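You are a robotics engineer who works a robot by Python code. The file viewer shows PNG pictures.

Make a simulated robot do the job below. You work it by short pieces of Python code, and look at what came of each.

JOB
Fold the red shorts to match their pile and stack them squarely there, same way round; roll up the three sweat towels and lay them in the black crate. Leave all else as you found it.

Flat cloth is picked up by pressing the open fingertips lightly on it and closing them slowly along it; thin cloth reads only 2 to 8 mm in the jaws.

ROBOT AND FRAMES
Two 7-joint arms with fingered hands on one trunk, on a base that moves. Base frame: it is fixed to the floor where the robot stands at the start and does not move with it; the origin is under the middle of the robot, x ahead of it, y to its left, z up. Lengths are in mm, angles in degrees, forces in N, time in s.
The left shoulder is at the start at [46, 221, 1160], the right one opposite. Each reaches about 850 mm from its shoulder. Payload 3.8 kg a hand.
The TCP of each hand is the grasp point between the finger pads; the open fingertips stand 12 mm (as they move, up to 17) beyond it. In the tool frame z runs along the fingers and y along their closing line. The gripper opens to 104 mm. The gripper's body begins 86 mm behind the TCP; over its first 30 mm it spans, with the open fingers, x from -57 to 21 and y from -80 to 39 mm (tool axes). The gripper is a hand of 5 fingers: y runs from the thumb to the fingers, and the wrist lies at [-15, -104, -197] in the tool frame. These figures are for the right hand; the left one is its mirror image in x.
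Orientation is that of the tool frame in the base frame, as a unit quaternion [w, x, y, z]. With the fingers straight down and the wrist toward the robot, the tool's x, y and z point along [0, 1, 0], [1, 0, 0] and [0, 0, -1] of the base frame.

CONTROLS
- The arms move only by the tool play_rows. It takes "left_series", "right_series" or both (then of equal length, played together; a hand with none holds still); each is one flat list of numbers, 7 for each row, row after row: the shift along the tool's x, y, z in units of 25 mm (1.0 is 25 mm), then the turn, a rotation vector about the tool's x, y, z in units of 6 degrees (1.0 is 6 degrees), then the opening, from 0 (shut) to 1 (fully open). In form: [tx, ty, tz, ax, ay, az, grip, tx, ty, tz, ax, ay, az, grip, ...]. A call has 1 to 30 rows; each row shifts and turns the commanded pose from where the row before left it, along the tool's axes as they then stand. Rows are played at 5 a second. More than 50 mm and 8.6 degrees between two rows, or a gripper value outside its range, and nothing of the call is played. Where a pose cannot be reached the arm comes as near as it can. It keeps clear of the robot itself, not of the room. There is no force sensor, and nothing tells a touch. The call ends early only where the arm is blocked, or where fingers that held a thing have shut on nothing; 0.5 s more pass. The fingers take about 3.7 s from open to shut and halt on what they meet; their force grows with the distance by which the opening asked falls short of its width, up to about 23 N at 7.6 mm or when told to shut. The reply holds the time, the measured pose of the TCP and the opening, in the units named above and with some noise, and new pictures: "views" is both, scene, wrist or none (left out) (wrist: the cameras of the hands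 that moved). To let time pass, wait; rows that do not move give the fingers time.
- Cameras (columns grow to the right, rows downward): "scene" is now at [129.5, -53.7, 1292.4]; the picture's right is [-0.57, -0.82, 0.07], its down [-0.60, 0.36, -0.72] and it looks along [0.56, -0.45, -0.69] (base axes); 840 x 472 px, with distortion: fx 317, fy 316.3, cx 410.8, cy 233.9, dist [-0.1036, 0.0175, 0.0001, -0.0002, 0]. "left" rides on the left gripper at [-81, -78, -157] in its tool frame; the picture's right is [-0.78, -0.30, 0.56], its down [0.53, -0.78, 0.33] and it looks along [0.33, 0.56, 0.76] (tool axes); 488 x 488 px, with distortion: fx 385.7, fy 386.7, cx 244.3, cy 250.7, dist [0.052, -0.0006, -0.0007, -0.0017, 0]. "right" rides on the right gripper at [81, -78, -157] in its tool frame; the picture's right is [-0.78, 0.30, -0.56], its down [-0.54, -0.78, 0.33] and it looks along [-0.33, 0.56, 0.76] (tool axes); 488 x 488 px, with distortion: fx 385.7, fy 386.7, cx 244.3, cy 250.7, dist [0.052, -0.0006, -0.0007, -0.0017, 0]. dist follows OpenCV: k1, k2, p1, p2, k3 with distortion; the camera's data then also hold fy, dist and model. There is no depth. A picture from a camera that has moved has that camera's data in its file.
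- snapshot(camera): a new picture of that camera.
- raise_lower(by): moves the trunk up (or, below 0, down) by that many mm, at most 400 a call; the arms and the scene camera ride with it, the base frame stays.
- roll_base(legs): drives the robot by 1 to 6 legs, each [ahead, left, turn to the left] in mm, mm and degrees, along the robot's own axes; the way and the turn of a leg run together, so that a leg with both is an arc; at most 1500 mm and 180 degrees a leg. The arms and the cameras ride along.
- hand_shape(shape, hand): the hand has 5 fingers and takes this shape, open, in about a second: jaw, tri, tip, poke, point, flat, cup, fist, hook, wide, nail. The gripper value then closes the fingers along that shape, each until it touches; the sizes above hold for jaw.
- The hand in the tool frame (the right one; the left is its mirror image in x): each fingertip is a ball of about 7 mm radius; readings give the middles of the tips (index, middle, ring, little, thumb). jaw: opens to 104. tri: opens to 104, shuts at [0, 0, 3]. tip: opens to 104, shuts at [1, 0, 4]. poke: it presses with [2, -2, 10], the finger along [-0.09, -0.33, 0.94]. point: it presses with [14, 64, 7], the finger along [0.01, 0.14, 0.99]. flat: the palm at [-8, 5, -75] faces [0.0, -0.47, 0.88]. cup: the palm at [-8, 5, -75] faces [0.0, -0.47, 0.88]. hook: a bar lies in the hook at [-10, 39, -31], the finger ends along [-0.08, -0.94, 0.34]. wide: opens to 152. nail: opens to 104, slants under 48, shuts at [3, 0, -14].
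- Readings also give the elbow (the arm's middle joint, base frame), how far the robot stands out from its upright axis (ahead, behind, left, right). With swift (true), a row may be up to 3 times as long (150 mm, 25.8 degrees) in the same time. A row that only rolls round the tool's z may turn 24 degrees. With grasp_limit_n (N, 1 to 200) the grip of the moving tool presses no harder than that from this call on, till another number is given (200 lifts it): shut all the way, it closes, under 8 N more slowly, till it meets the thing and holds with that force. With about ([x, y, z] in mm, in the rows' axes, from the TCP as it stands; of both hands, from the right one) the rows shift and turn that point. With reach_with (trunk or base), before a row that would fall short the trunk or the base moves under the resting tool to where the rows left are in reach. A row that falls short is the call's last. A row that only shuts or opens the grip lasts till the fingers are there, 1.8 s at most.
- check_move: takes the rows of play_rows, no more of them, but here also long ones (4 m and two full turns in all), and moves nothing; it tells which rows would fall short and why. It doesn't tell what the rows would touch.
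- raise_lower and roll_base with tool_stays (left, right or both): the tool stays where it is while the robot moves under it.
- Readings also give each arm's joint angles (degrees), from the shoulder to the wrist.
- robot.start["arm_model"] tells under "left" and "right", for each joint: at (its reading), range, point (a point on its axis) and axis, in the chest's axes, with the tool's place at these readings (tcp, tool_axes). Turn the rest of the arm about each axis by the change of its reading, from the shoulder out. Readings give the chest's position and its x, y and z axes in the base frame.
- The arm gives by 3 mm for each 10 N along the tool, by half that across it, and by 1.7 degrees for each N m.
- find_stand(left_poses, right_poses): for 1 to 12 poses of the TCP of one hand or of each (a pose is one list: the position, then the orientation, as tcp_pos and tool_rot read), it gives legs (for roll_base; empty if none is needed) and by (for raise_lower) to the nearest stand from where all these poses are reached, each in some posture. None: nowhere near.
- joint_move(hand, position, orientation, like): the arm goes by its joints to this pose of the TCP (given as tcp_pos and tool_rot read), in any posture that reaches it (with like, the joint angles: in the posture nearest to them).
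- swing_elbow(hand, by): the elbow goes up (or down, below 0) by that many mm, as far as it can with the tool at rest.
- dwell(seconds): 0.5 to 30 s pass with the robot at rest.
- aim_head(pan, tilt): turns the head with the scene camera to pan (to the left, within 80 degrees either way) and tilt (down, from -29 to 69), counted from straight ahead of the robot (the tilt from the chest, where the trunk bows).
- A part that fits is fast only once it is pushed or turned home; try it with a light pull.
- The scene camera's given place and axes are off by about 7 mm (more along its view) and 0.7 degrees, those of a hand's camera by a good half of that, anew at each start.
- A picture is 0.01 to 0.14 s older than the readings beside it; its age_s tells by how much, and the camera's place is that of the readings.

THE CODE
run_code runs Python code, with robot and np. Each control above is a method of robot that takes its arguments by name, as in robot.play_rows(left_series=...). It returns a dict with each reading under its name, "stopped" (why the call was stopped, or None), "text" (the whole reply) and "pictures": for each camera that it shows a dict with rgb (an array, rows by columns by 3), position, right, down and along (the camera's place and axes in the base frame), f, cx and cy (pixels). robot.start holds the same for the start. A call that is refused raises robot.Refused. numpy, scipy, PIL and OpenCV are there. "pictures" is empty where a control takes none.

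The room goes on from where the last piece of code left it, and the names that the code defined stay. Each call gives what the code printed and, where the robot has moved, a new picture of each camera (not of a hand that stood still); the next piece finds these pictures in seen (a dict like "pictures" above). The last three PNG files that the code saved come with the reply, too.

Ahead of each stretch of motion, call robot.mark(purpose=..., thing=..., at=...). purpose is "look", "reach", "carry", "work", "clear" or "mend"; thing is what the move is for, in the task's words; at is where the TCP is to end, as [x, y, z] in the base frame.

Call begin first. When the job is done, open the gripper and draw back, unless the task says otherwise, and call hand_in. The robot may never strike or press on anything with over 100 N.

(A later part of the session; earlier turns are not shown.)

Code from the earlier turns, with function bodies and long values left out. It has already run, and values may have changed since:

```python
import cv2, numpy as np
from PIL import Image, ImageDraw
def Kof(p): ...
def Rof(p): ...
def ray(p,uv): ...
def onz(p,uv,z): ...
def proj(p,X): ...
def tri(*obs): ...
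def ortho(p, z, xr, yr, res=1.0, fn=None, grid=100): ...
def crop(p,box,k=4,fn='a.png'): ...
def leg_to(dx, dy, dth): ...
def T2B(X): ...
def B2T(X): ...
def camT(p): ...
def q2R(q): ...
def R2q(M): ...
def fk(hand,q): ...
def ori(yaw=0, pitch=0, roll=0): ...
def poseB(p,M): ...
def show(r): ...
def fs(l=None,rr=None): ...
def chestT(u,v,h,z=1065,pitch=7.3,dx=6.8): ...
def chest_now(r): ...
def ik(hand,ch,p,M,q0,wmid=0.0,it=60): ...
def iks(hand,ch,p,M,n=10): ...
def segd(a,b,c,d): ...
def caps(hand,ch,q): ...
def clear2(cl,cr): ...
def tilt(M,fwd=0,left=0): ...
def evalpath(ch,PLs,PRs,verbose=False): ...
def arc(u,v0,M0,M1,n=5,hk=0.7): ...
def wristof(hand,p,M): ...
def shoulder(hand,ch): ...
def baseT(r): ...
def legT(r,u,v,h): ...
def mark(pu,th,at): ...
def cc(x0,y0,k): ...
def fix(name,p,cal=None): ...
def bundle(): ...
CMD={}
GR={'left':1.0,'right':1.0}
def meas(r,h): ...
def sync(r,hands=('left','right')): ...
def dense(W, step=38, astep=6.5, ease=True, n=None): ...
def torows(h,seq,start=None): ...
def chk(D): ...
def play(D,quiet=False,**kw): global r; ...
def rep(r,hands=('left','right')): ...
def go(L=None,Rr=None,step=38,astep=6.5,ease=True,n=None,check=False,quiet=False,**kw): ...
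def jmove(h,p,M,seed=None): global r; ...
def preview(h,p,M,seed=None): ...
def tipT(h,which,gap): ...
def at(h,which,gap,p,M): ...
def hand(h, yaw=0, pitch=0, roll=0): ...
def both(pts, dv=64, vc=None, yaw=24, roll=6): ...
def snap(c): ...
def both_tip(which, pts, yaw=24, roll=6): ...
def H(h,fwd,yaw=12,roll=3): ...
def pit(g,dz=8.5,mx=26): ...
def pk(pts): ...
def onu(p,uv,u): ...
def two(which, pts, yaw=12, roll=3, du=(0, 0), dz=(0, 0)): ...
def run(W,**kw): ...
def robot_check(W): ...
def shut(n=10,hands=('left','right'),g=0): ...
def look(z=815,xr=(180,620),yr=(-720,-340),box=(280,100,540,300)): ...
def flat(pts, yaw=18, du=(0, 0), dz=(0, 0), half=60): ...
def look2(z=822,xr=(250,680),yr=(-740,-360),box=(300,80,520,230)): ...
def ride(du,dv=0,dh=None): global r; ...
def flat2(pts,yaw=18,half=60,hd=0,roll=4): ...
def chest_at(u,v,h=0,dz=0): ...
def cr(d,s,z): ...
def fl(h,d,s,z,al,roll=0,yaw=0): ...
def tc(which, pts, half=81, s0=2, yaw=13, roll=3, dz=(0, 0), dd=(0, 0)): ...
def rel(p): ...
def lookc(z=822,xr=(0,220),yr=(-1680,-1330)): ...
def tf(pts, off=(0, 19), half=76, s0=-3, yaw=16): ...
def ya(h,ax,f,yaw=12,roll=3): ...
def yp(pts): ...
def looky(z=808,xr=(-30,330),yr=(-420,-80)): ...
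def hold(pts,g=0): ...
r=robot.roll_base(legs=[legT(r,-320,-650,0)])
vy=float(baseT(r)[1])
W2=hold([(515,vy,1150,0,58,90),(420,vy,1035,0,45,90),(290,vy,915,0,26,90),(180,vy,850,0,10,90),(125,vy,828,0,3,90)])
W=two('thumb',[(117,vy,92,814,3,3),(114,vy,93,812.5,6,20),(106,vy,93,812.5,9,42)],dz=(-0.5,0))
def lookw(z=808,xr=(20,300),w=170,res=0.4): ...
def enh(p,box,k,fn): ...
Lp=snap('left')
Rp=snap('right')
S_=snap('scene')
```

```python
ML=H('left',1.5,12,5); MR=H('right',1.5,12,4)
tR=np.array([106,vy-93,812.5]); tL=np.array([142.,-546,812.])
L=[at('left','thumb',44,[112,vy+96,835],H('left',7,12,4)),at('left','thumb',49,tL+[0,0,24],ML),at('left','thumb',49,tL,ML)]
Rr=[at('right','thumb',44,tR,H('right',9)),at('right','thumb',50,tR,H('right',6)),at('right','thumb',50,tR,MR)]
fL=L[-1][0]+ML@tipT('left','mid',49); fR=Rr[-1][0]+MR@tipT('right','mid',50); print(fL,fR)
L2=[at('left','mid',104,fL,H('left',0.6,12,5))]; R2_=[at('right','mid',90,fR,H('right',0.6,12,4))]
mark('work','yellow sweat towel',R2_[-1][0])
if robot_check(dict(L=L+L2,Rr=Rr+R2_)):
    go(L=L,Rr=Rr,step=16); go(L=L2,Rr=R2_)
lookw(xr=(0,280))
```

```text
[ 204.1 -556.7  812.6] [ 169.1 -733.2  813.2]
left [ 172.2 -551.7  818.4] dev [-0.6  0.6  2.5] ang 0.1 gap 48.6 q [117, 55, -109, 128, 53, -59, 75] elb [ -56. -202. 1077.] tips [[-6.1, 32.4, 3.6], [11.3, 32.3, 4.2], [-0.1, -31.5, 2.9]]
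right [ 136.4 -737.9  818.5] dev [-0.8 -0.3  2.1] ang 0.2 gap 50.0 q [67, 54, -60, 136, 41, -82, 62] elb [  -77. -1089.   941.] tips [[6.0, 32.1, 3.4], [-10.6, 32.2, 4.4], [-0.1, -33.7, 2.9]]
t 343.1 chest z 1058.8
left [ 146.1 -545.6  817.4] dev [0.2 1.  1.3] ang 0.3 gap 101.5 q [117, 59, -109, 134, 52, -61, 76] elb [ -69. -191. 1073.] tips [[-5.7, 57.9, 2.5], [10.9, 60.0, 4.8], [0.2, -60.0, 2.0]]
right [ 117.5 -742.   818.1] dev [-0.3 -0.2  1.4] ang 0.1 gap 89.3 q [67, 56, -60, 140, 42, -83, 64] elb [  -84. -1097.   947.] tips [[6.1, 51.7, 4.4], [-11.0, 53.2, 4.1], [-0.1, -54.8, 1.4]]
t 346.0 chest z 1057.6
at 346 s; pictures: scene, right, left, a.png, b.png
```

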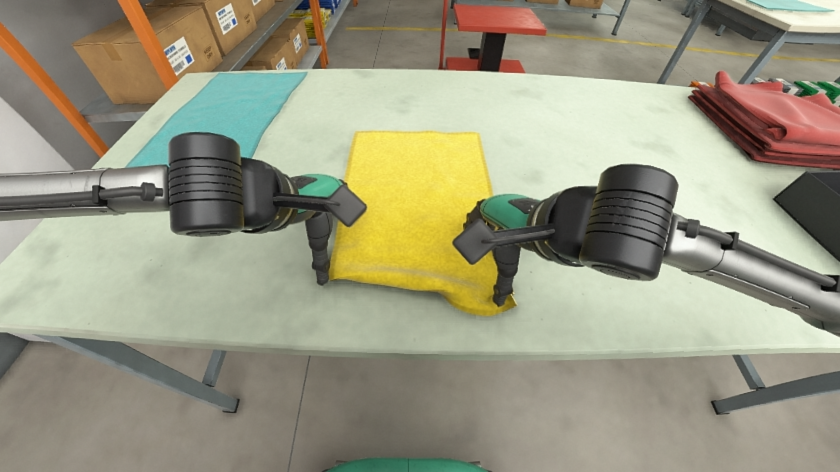

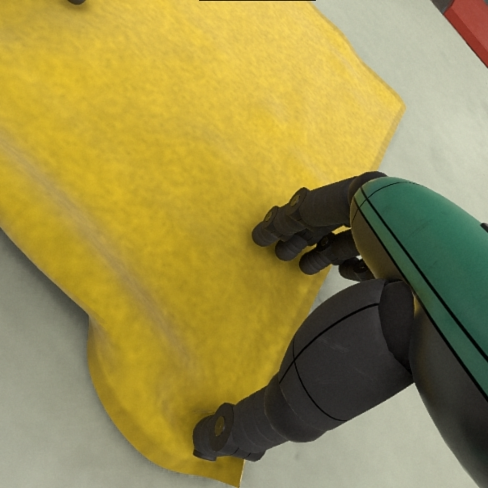

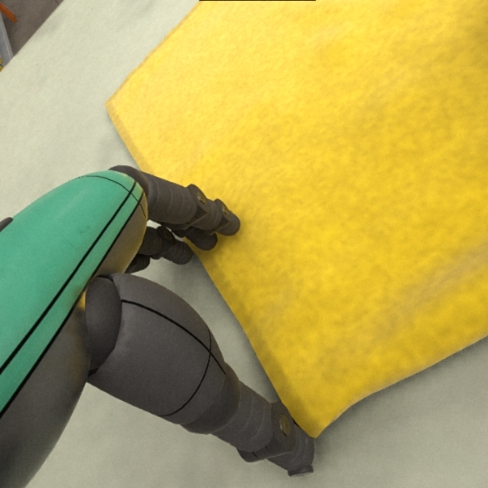

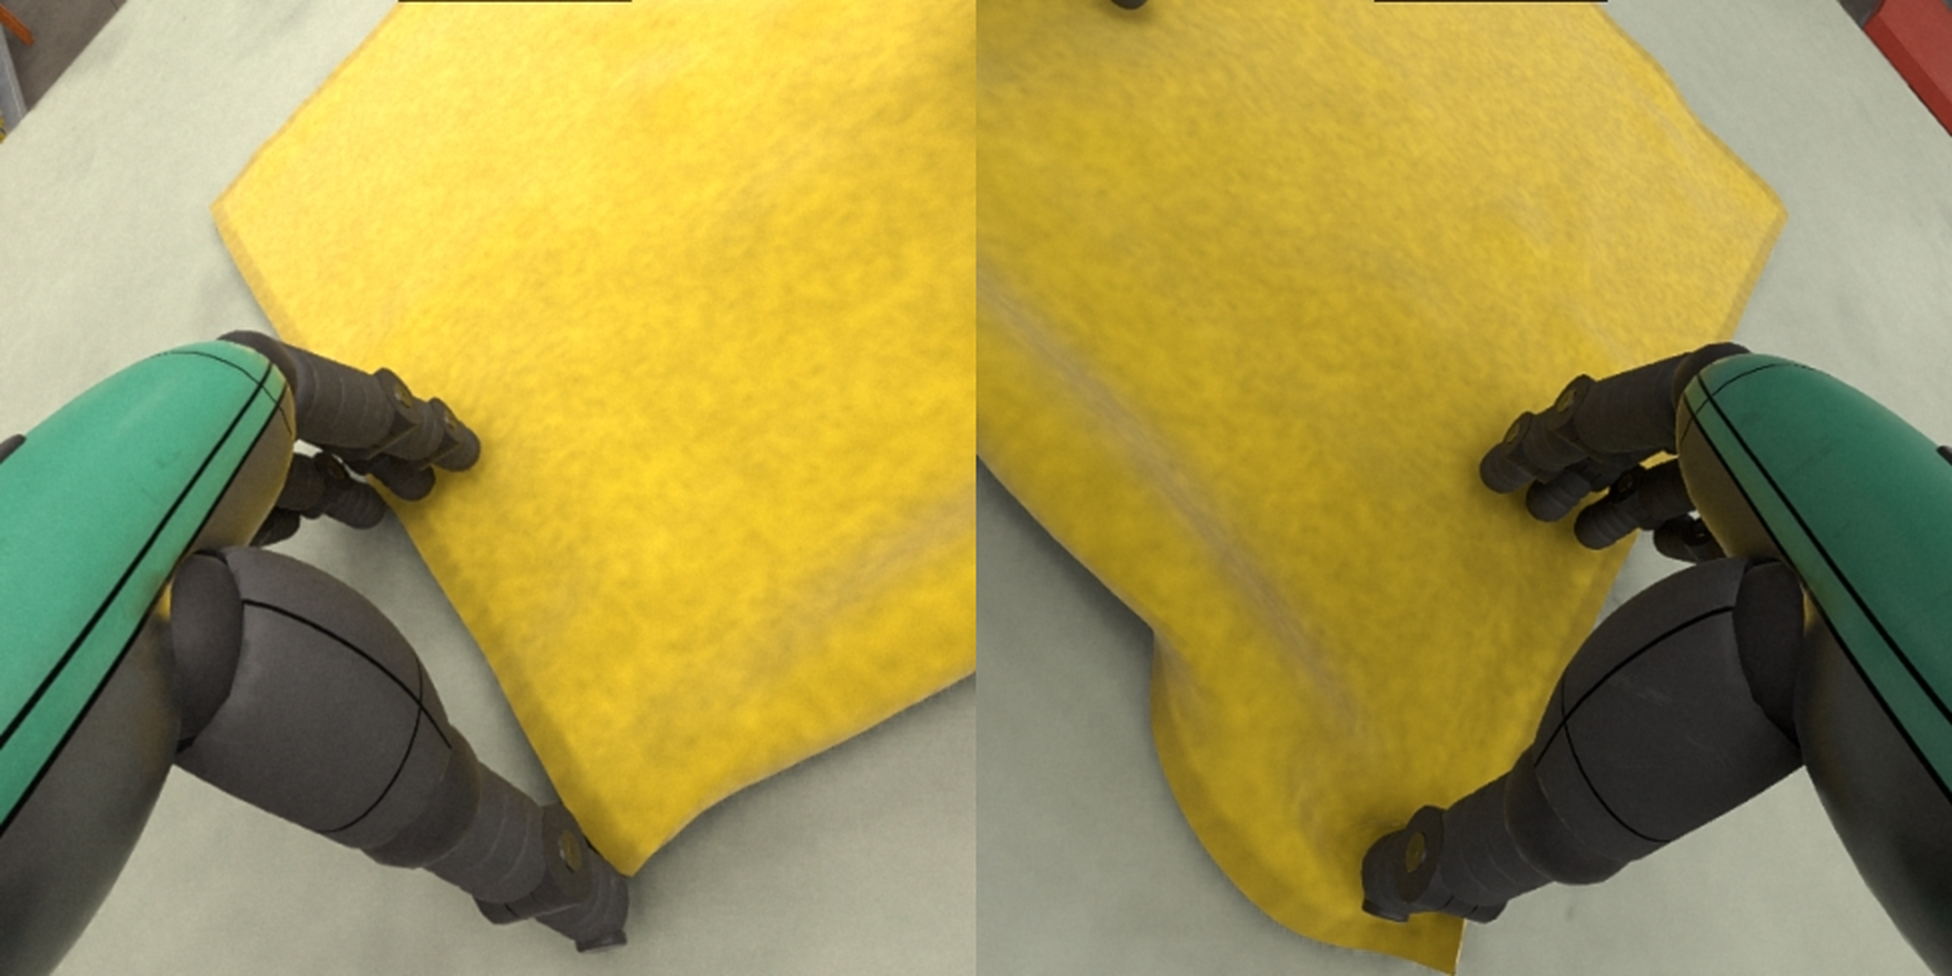

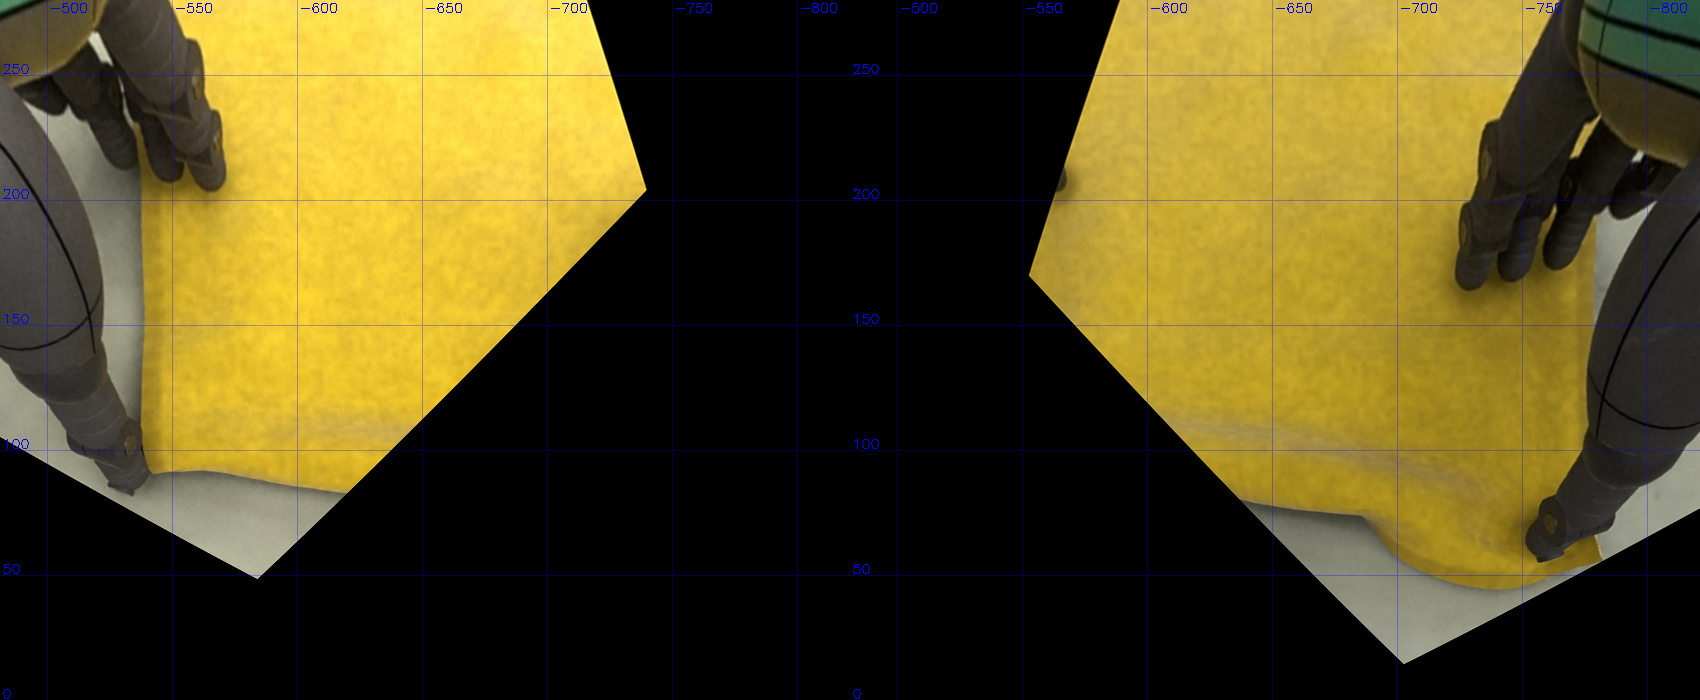

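```python
F=np.array([204,-566,812.6])
L=[at('left','mid',96,fL+[0,-3,14],H('left',-8,12,5)),at('left','mid',42,F+[0,0,14],H('left',-12,12,5)),at('left','mid',42,F,H('left',1.5,12,5))]
L2=[at('left','mid',0,F+[-4,0,0],H('left',1.5,12,5))]
mark('mend','yellow sweat towel',L[-1][0])
if robot_check(dict(L=L+L2)):
    go(L=L); go(L=L2,ease=False,n=9)
    p0=CMD['left'][0]
    go(L=[(p0+[10,0,35],H('left',-6,12,5),0),(p0+[28,0,62],H('left',-14,12,5),0)],step=22)
S_=snap('scene'); crop(S_,(300,110,540,330),5,'c.png')
lookw(xr=(0,280))
```

```text
left [ 174.9 -561.6  817.6] dev [-1.1  0.7  1.6] ang 0.2 gap 42.1 q [116, 53, -108, 128, 53, -60, 76] elb [ -47. -210. 1076.] tips [[-5.9, 27.7, 3.7], [11.4, 28.1, 3.3], [0.0, -28.8, 2.4]]
t 349.5 chest z 1057.7
left [ 191.7 -566.6  818. ] dev [-0.9  0.   1.5] ang 0.1 gap 0.0 q [117, 50, -109, 124, 54, -58, 75] elb [ -38. -219. 1080.] tips [[-6.0, 7.4, 4.1], [10.4, 6.6, 4.4], [0.5, -5.6, 3.5]]
t 351.8 chest z 1058.3
left [ 219.7 -566.3  879.6] dev [-0.9  0.4  1.1] ang 0.1 gap 0.0 q [122, 43, -102, 105, 88, -66, 54] elb [ -19. -247. 1108.] tips [[-5.5, 2.3, 4.8], [10.7, 3.0, 4.4], [2.6, -6.0, 3.1]]
t 353.6 chest z 1058.4
at 356 s; pictures: scene, left, c.png, a.png, b.png
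```

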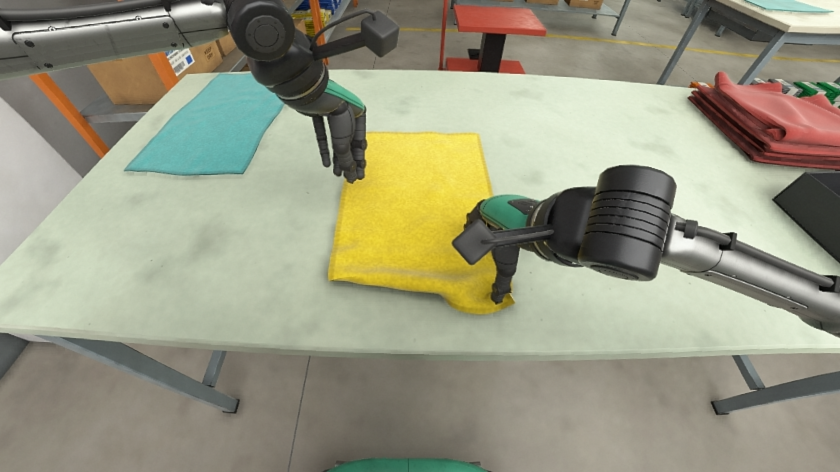

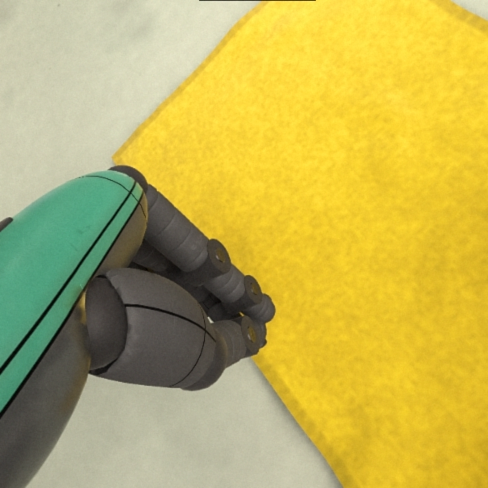

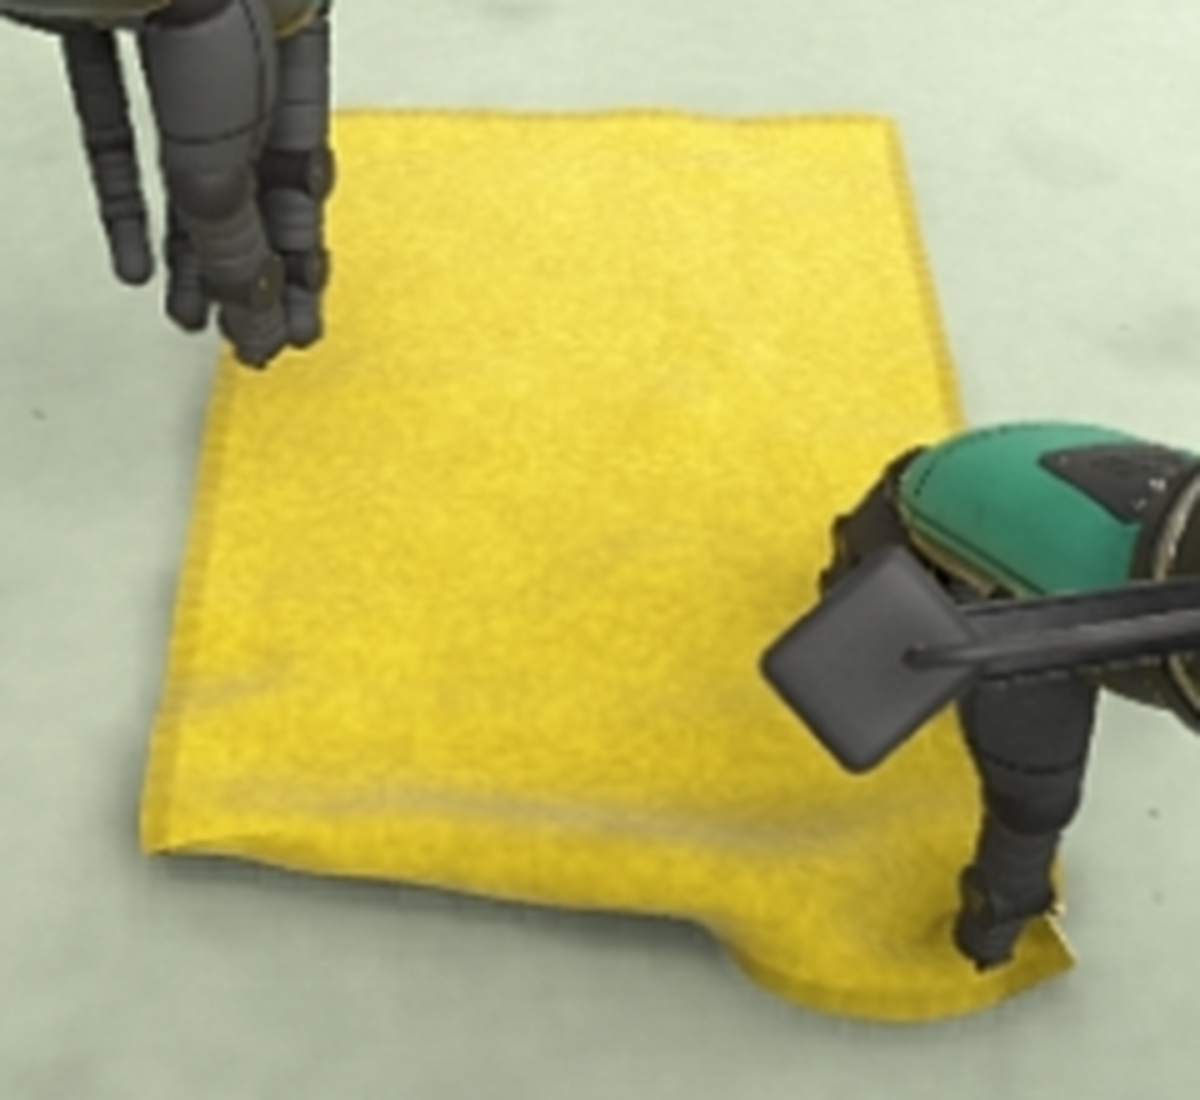

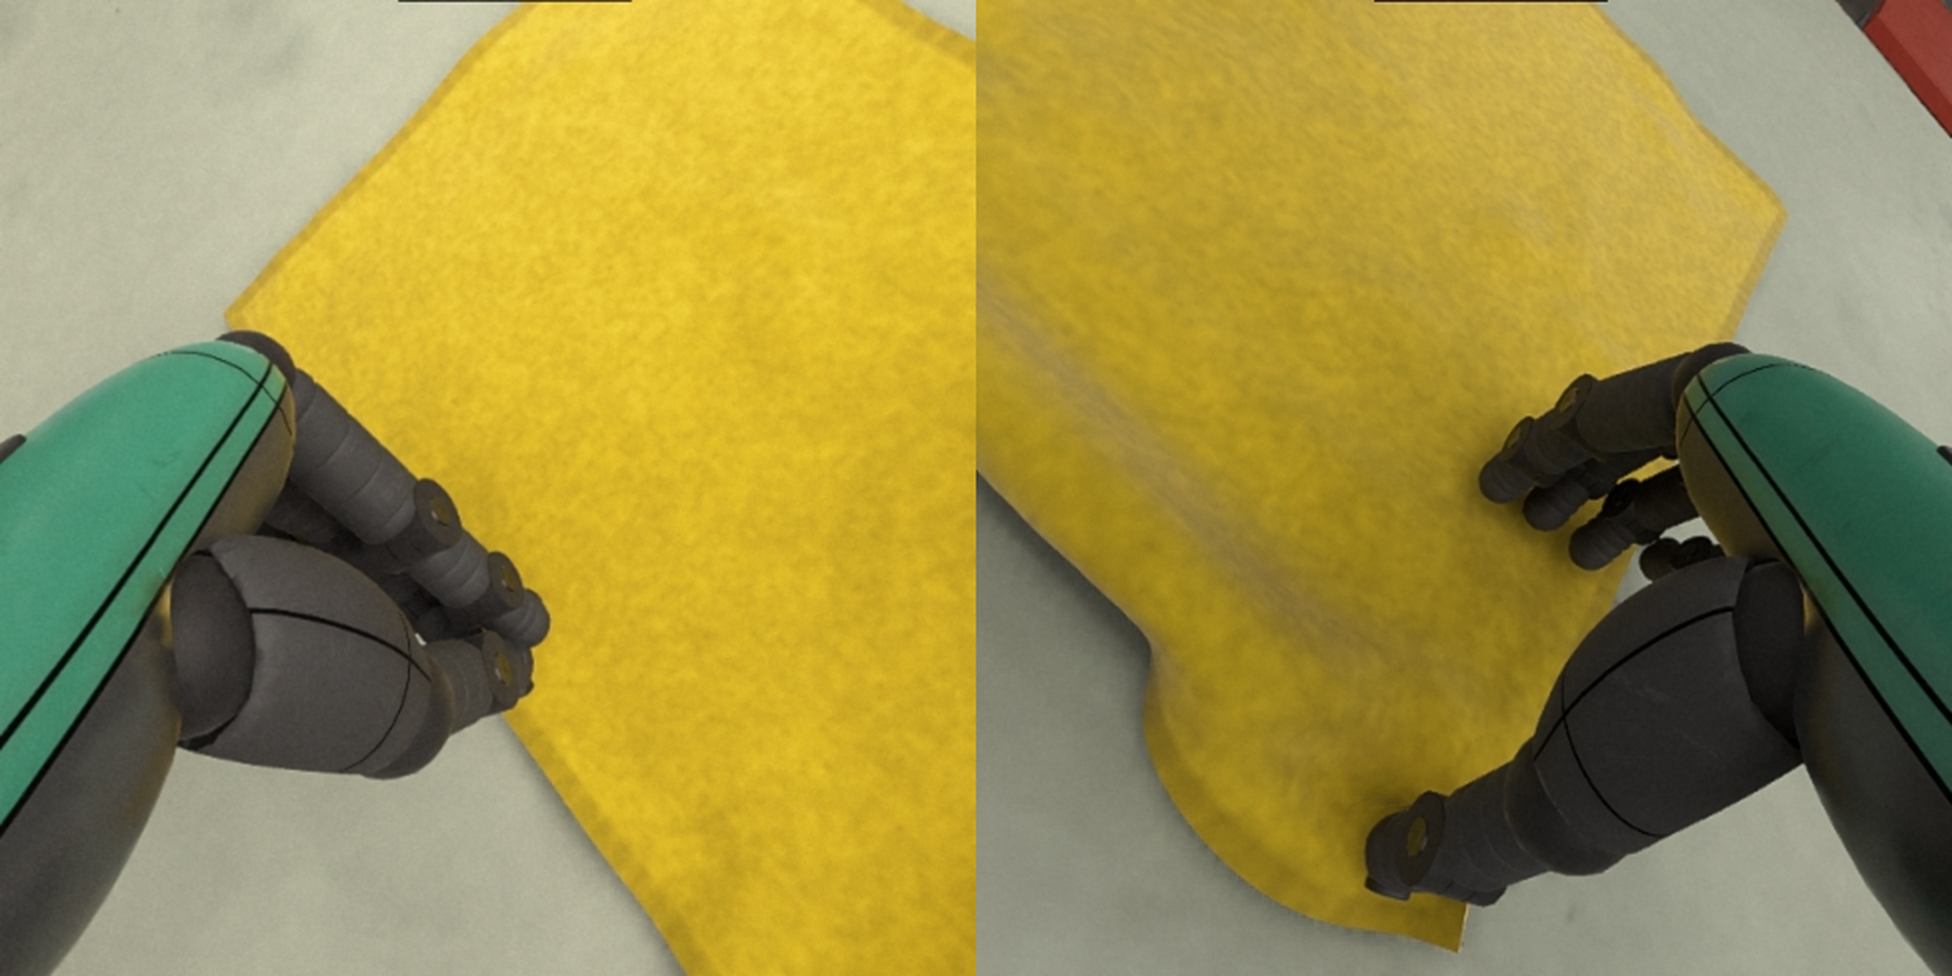

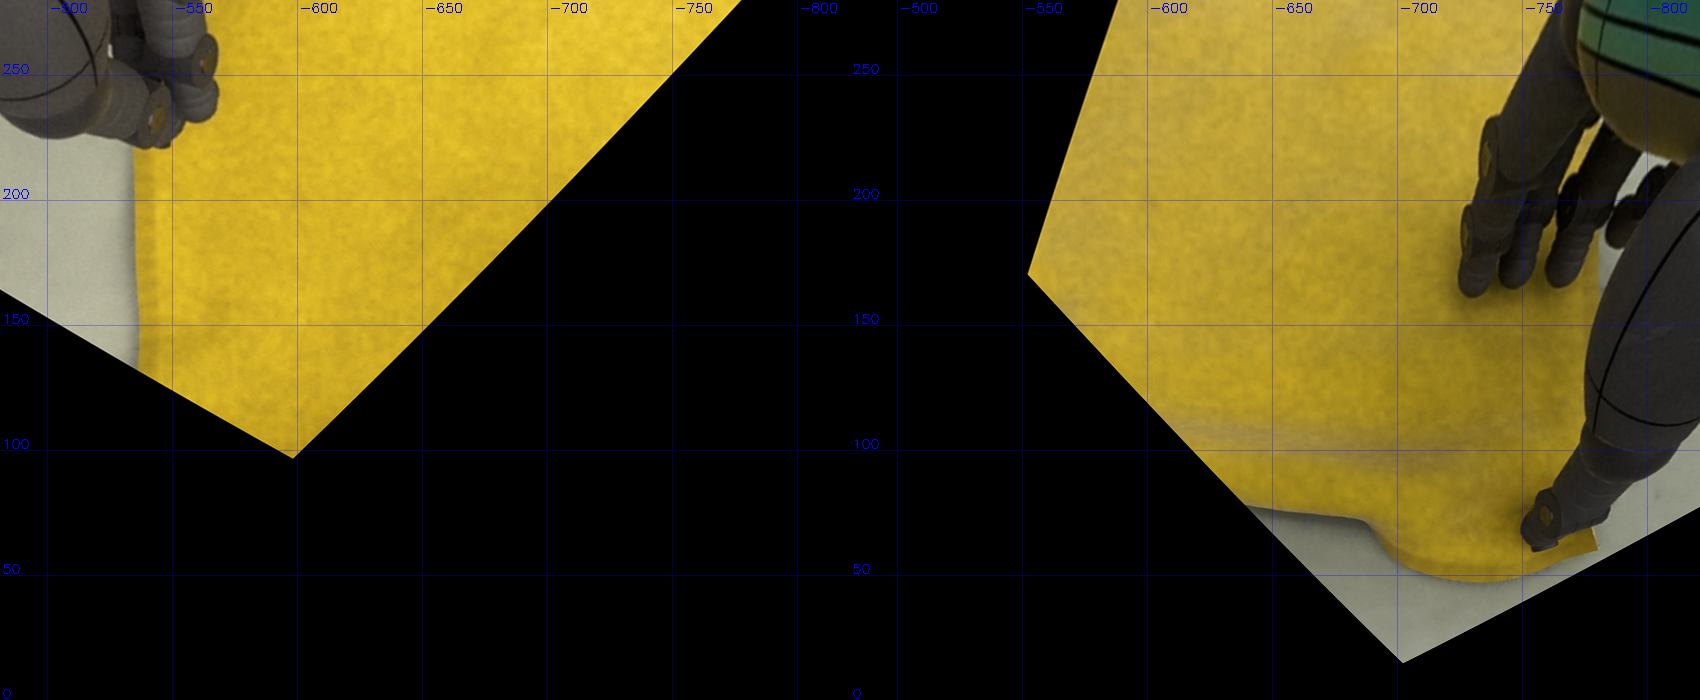

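```python
T=np.array([97,-560,811.5])
L=[at('left','thumb',30,T+[20,0,40],H('left',-4,12,4)),at('left','thumb',42,T+[0,0,18],H('left',0,12,4)),at('left','thumb',42,T,H('left',1.2,12,4))]
mark('mend','yellow sweat towel',L[-1][0])
if robot_check(dict(L=L)):
    go(L=L); shut(9,hands=('left',))
lookw(xr=(0,280))
```

```text
left [ 123.4 -565.3  817.7] dev [-1.   0.3  2.5] ang 0.2 gap 40.7 q [118, 54, -111, 138, 50, -65, 83] elb [ -55. -204. 1083.] tips [[-5.4, 27.8, 4.0], [12.3, 27.9, 3.8], [-0.4, -29.2, 3.0]]
t 359.6 chest z 1058.5
left [ 123.7 -565.1  816.6] dev [-0.7  0.5  1.4] ang 0.2 gap 8.6 q [118, 54, -111, 138, 49, -65, 84] elb [ -54. -204. 1082.] tips [[-5.1, 13.0, 4.1], [10.9, 11.7, 3.0], [-0.9, -4.4, -0.6]]
t 362.3 chest z 1058.4
at 362 s; pictures: scene, left, a.png, b.png
```

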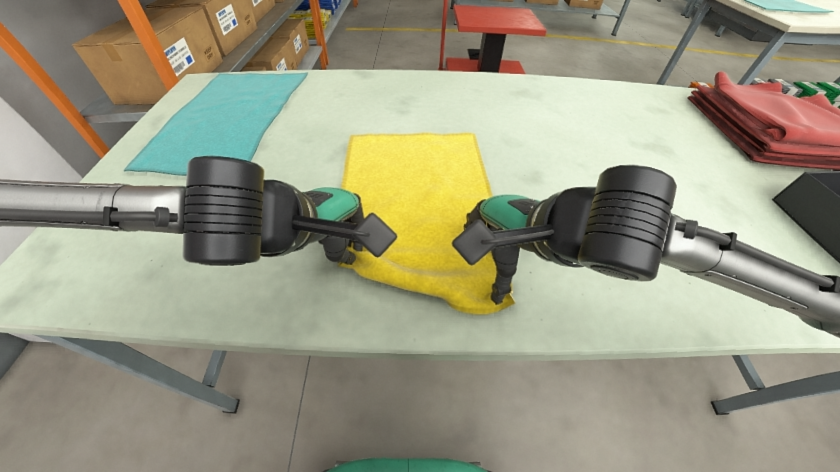

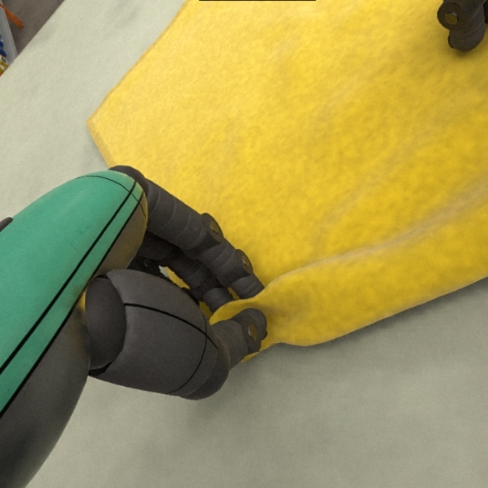

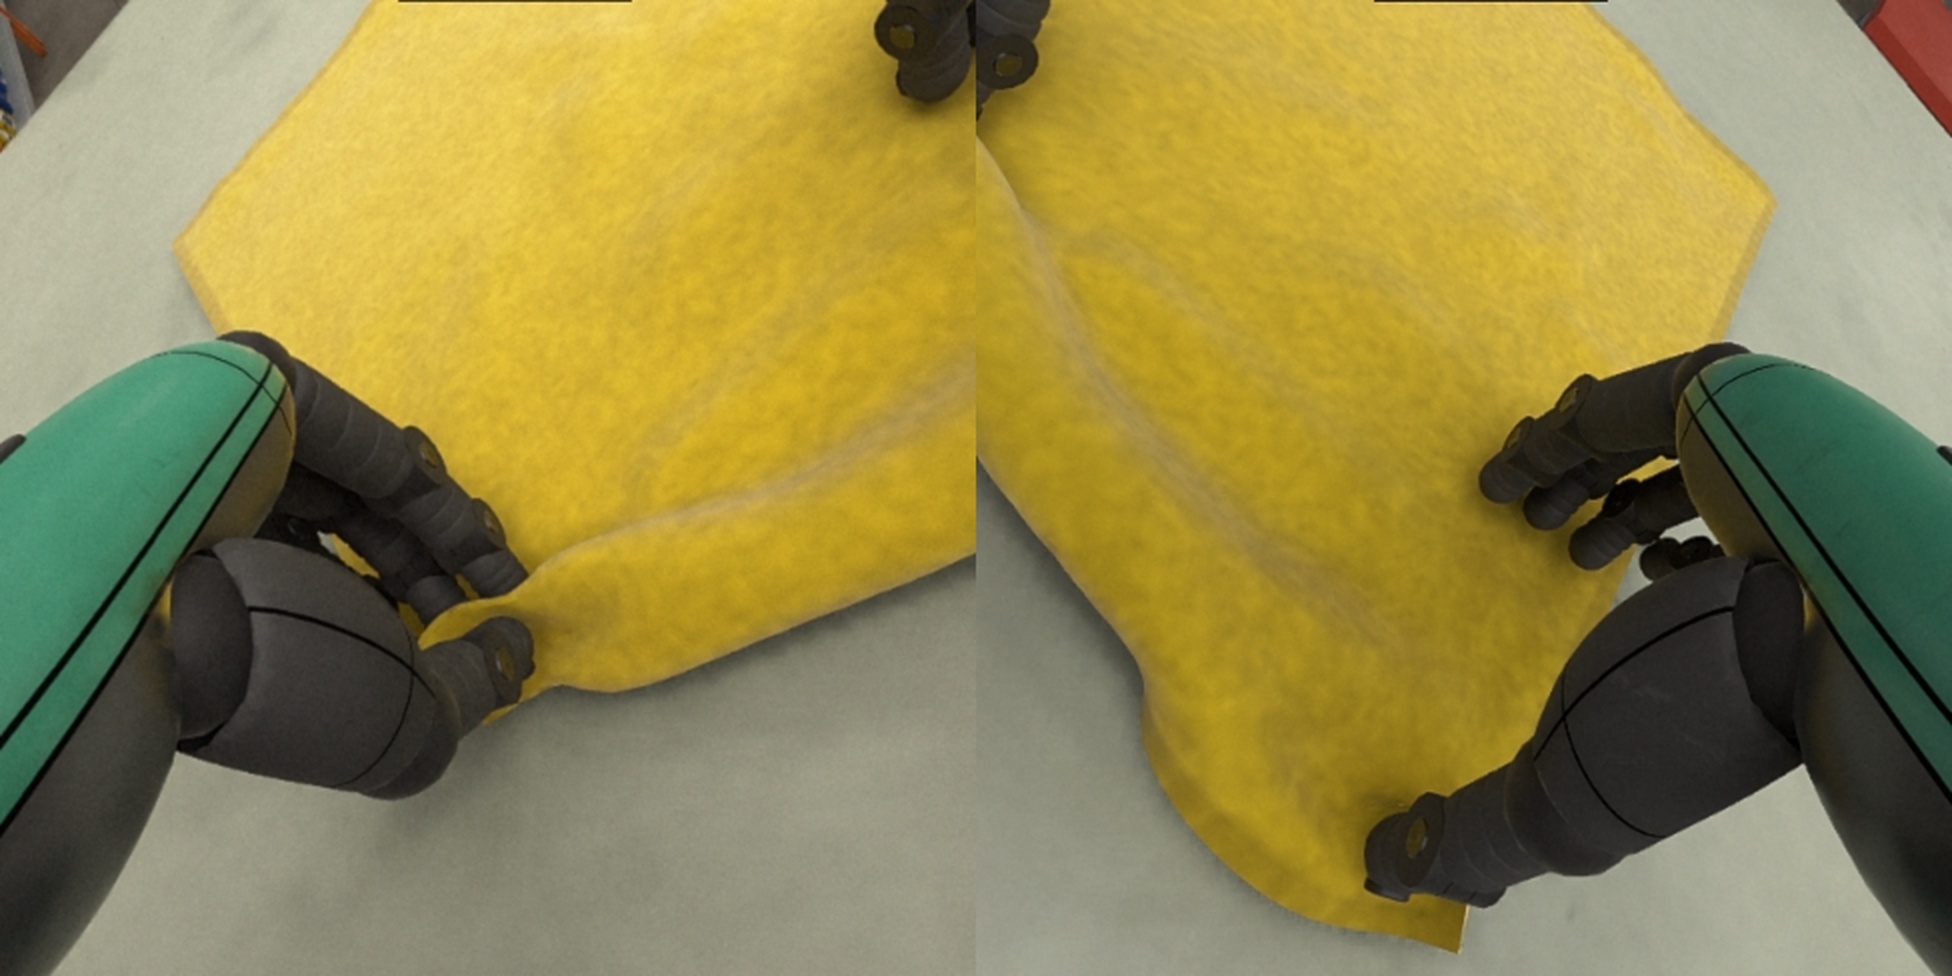

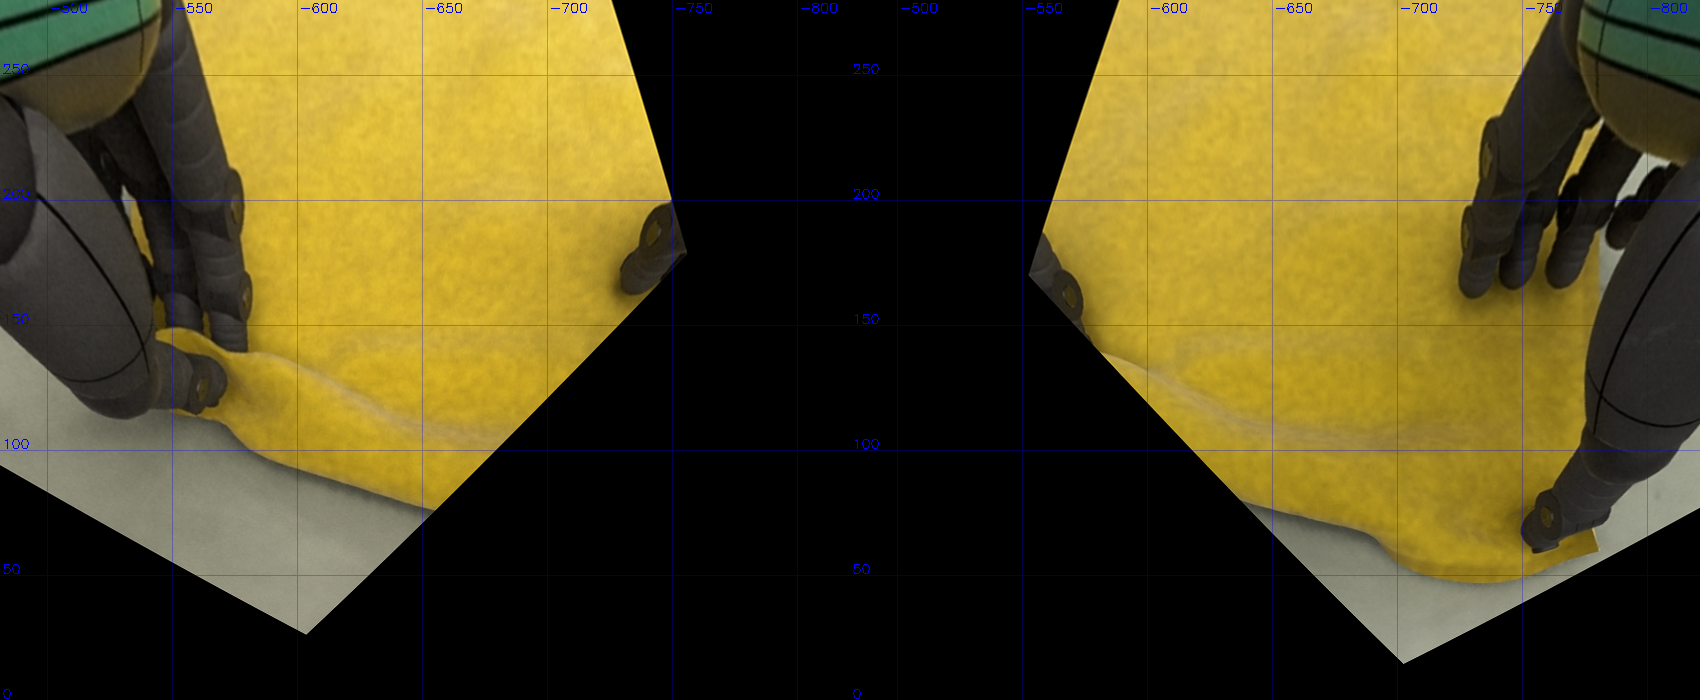

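```python
p0=CMD['left'][0]
mark('mend','yellow sweat towel',p0+[20,-8,70])
run(dict(L=[(p0+[6,-2,35],H('left',-6,12,4),0),(p0+[22,-8,70],H('left',-18,12,4),0)]))
S_=snap('scene'); crop(S_,(300,110,540,330),5,'c.png')
lookw(xr=(0,280))
```

```text
left [ 145.9 -573.6  885.8] dev [-0.4  0.   0.6] ang 0.2 gap 5.0 q [125, 47, -102, 118, 90, -70, 62] elb [ -35. -231. 1117.] tips [[-5.6, 12.3, 3.9], [11.2, 10.0, 4.2], [-1.1, -4.2, 1.1]]
t 363.9 chest z 1057.9
at 364 s; pictures: scene, left, c.png, a.png, b.png
```

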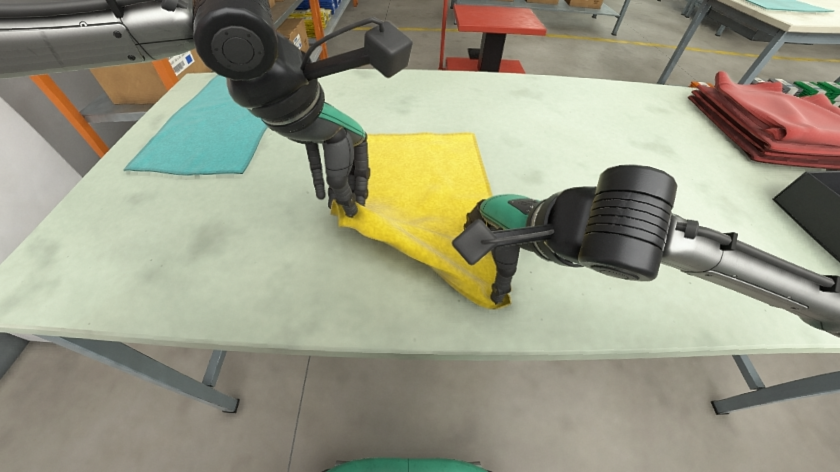

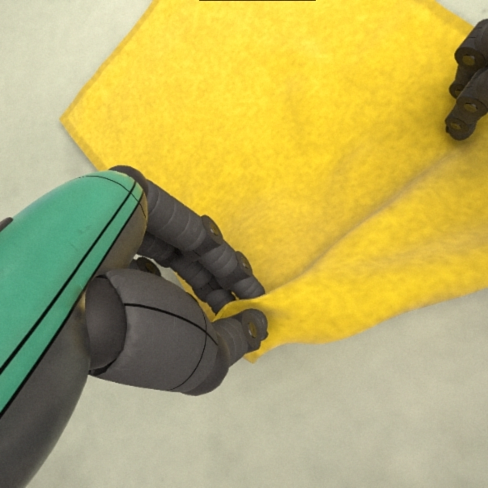

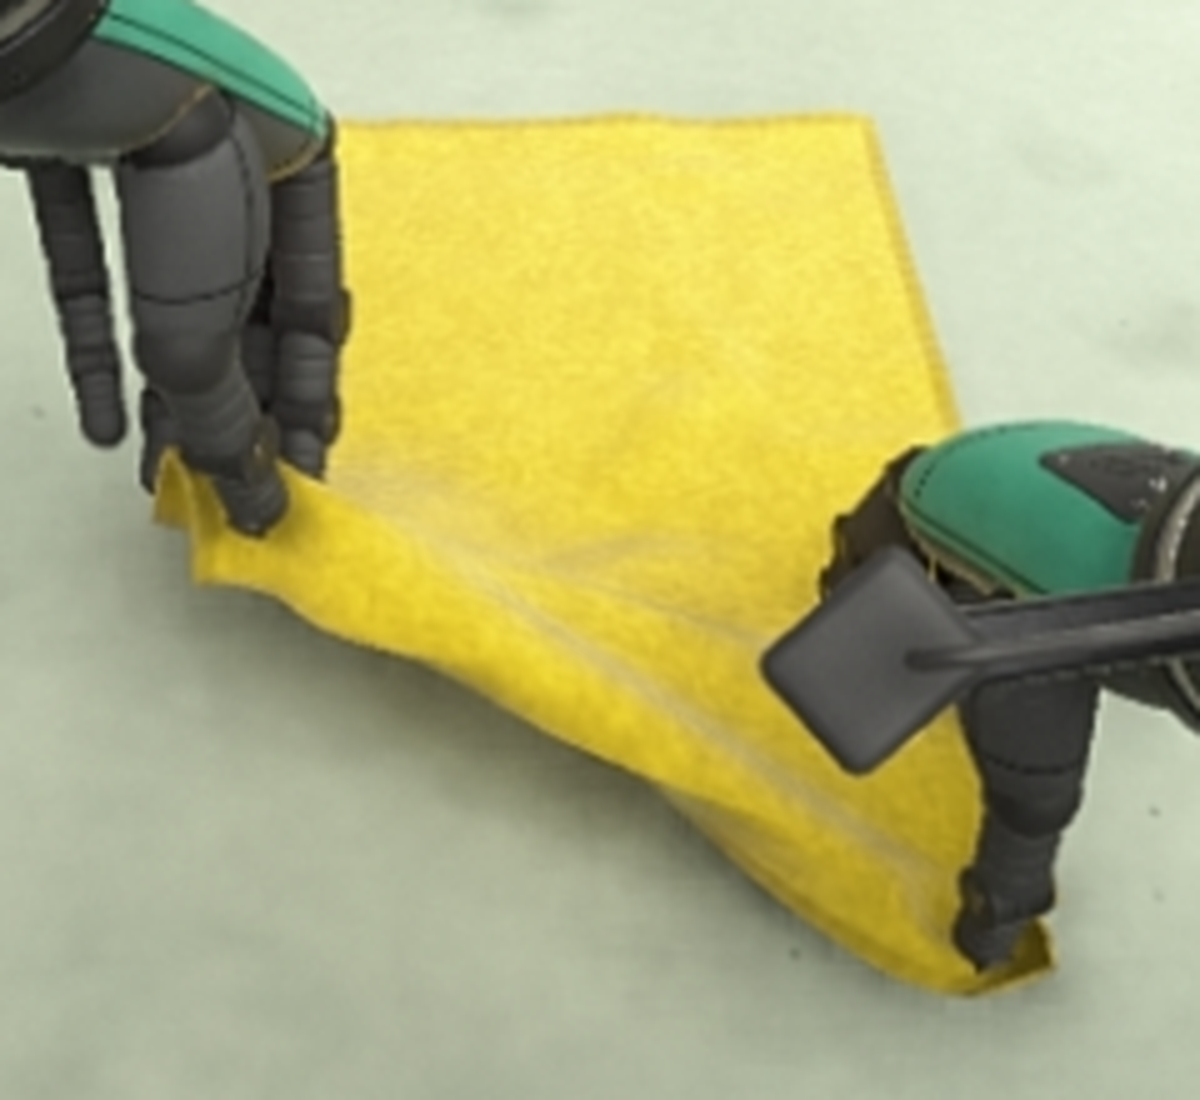

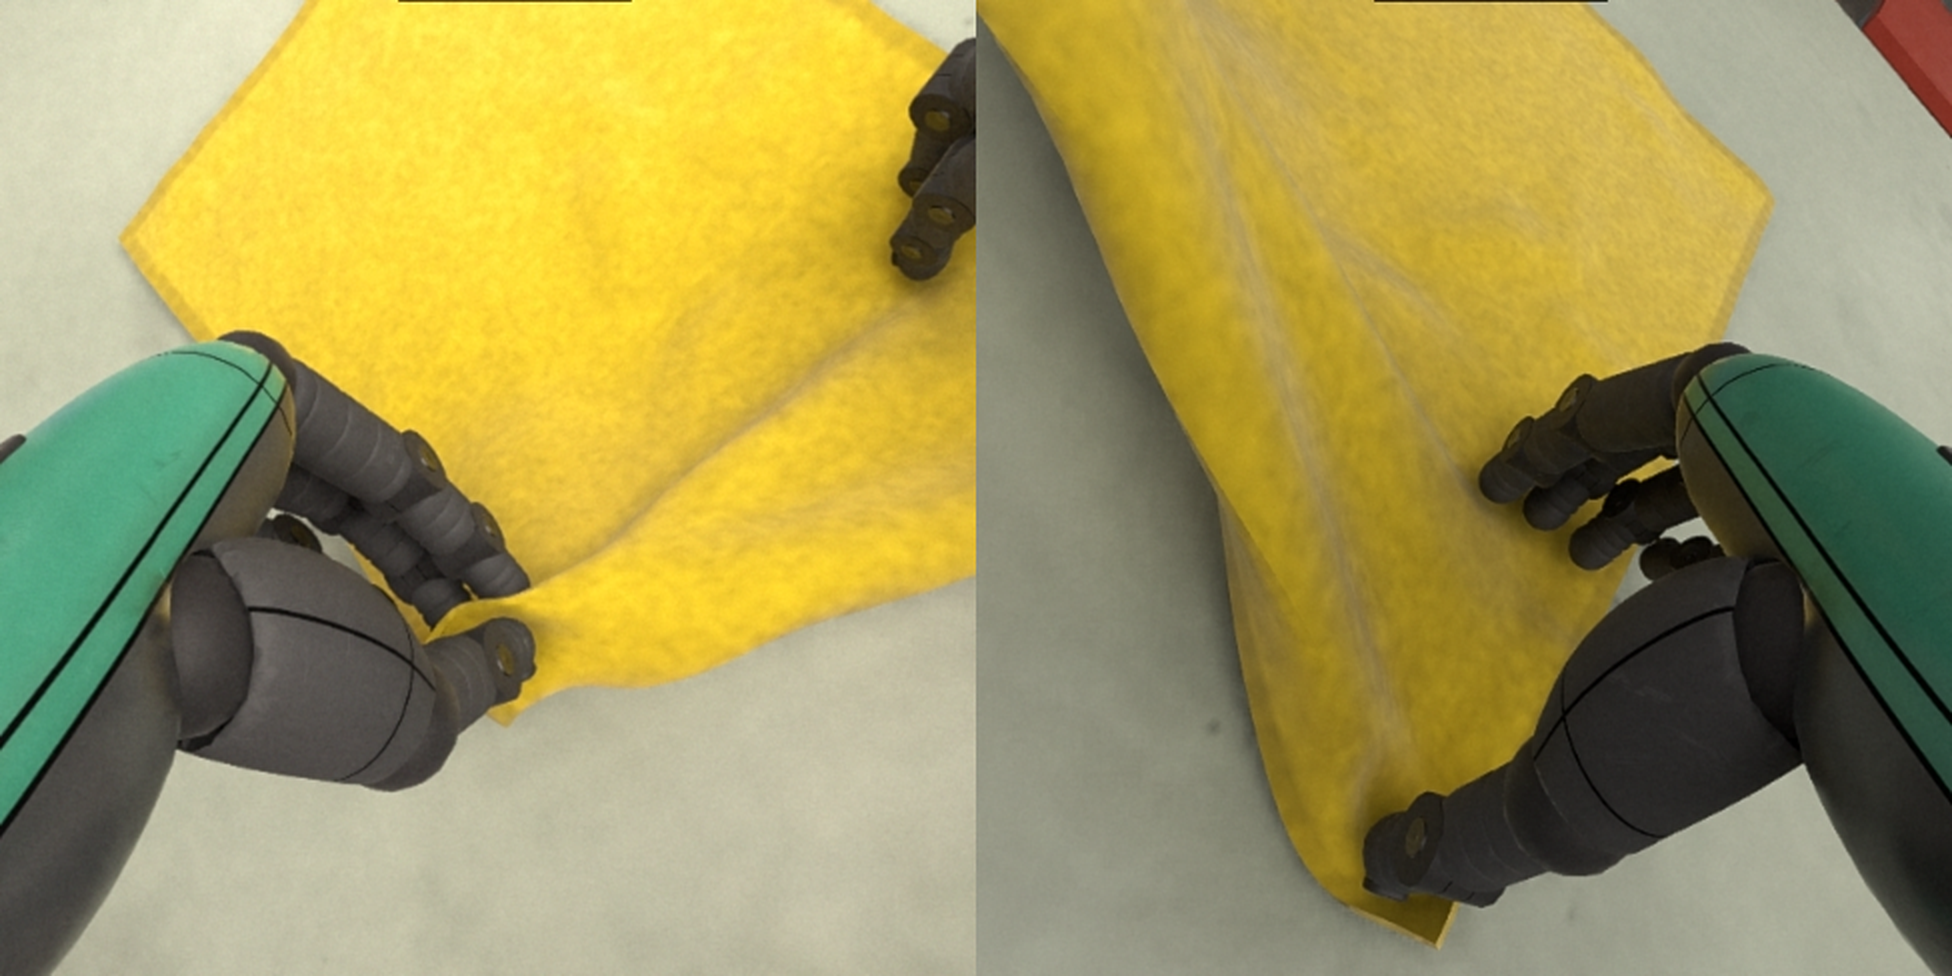

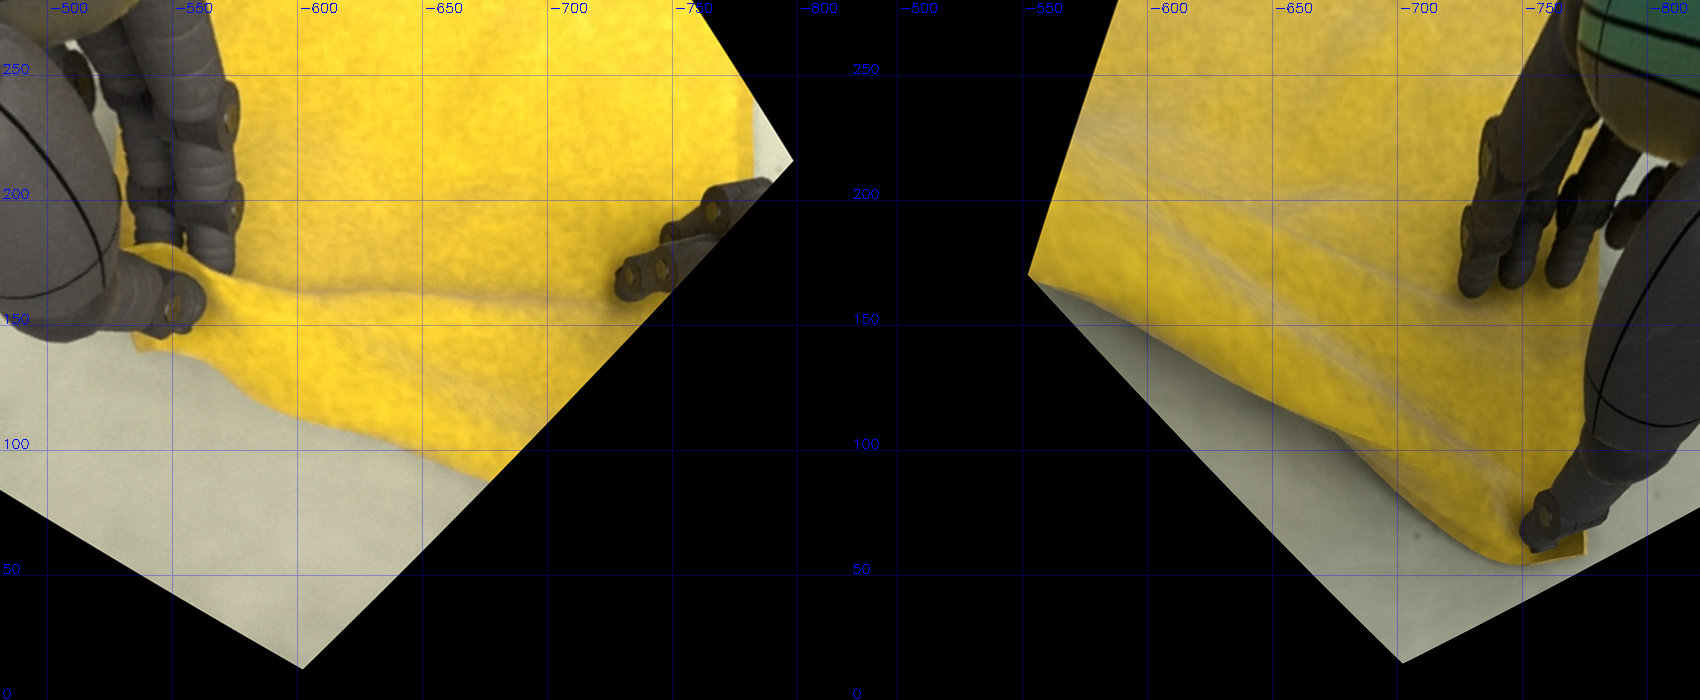

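```python
tp=CMD['right'][0]+CMD['right'][1]@tipT('right','thumb',GR['right']*104); print(tp,GR)
T=np.array([80,tp[1]+2,811.5])
Rr=[at('right','thumb',80,[70,tp[1],812.5],H('right',6,12,4)),at('right','thumb',42,T+[0,0,0.8],H('right',8,12,4)),at('right','thumb',42,T,H('right',1.5,12,4))]
mark('mend','yellow sweat towel',Rr[-1][0])
if robot_check(dict(Rr=Rr)):
    go(Rr=Rr); shut(9,hands=('right',))
lookw(xr=(0,280))
```

```text
[  66.9 -752.4  813.1] {'left': np.float64(0.0), 'right': np.float64(0.8653846153846154)}
NOT PLAYED: right hand would fall short: row 7 (row 7: joint 4 at its end (1 is at the shoulder); short by 3.0 mm and 0.0 degrees; another posture of the arm reaches the last pose; with reach_with the robot looks for a place from which the rows are in reach)
right fingertips at the last pose, as now bent (base frame): [[783.0, -847.0, 814.0], [794.0, -860.0, 813.0], [799.0, -876.0, 816.0], [807.0, -890.0, 828.0], [705.0, -909.0, 812.0]]
at 364 s; pictures: scene, a.png, b.png
```

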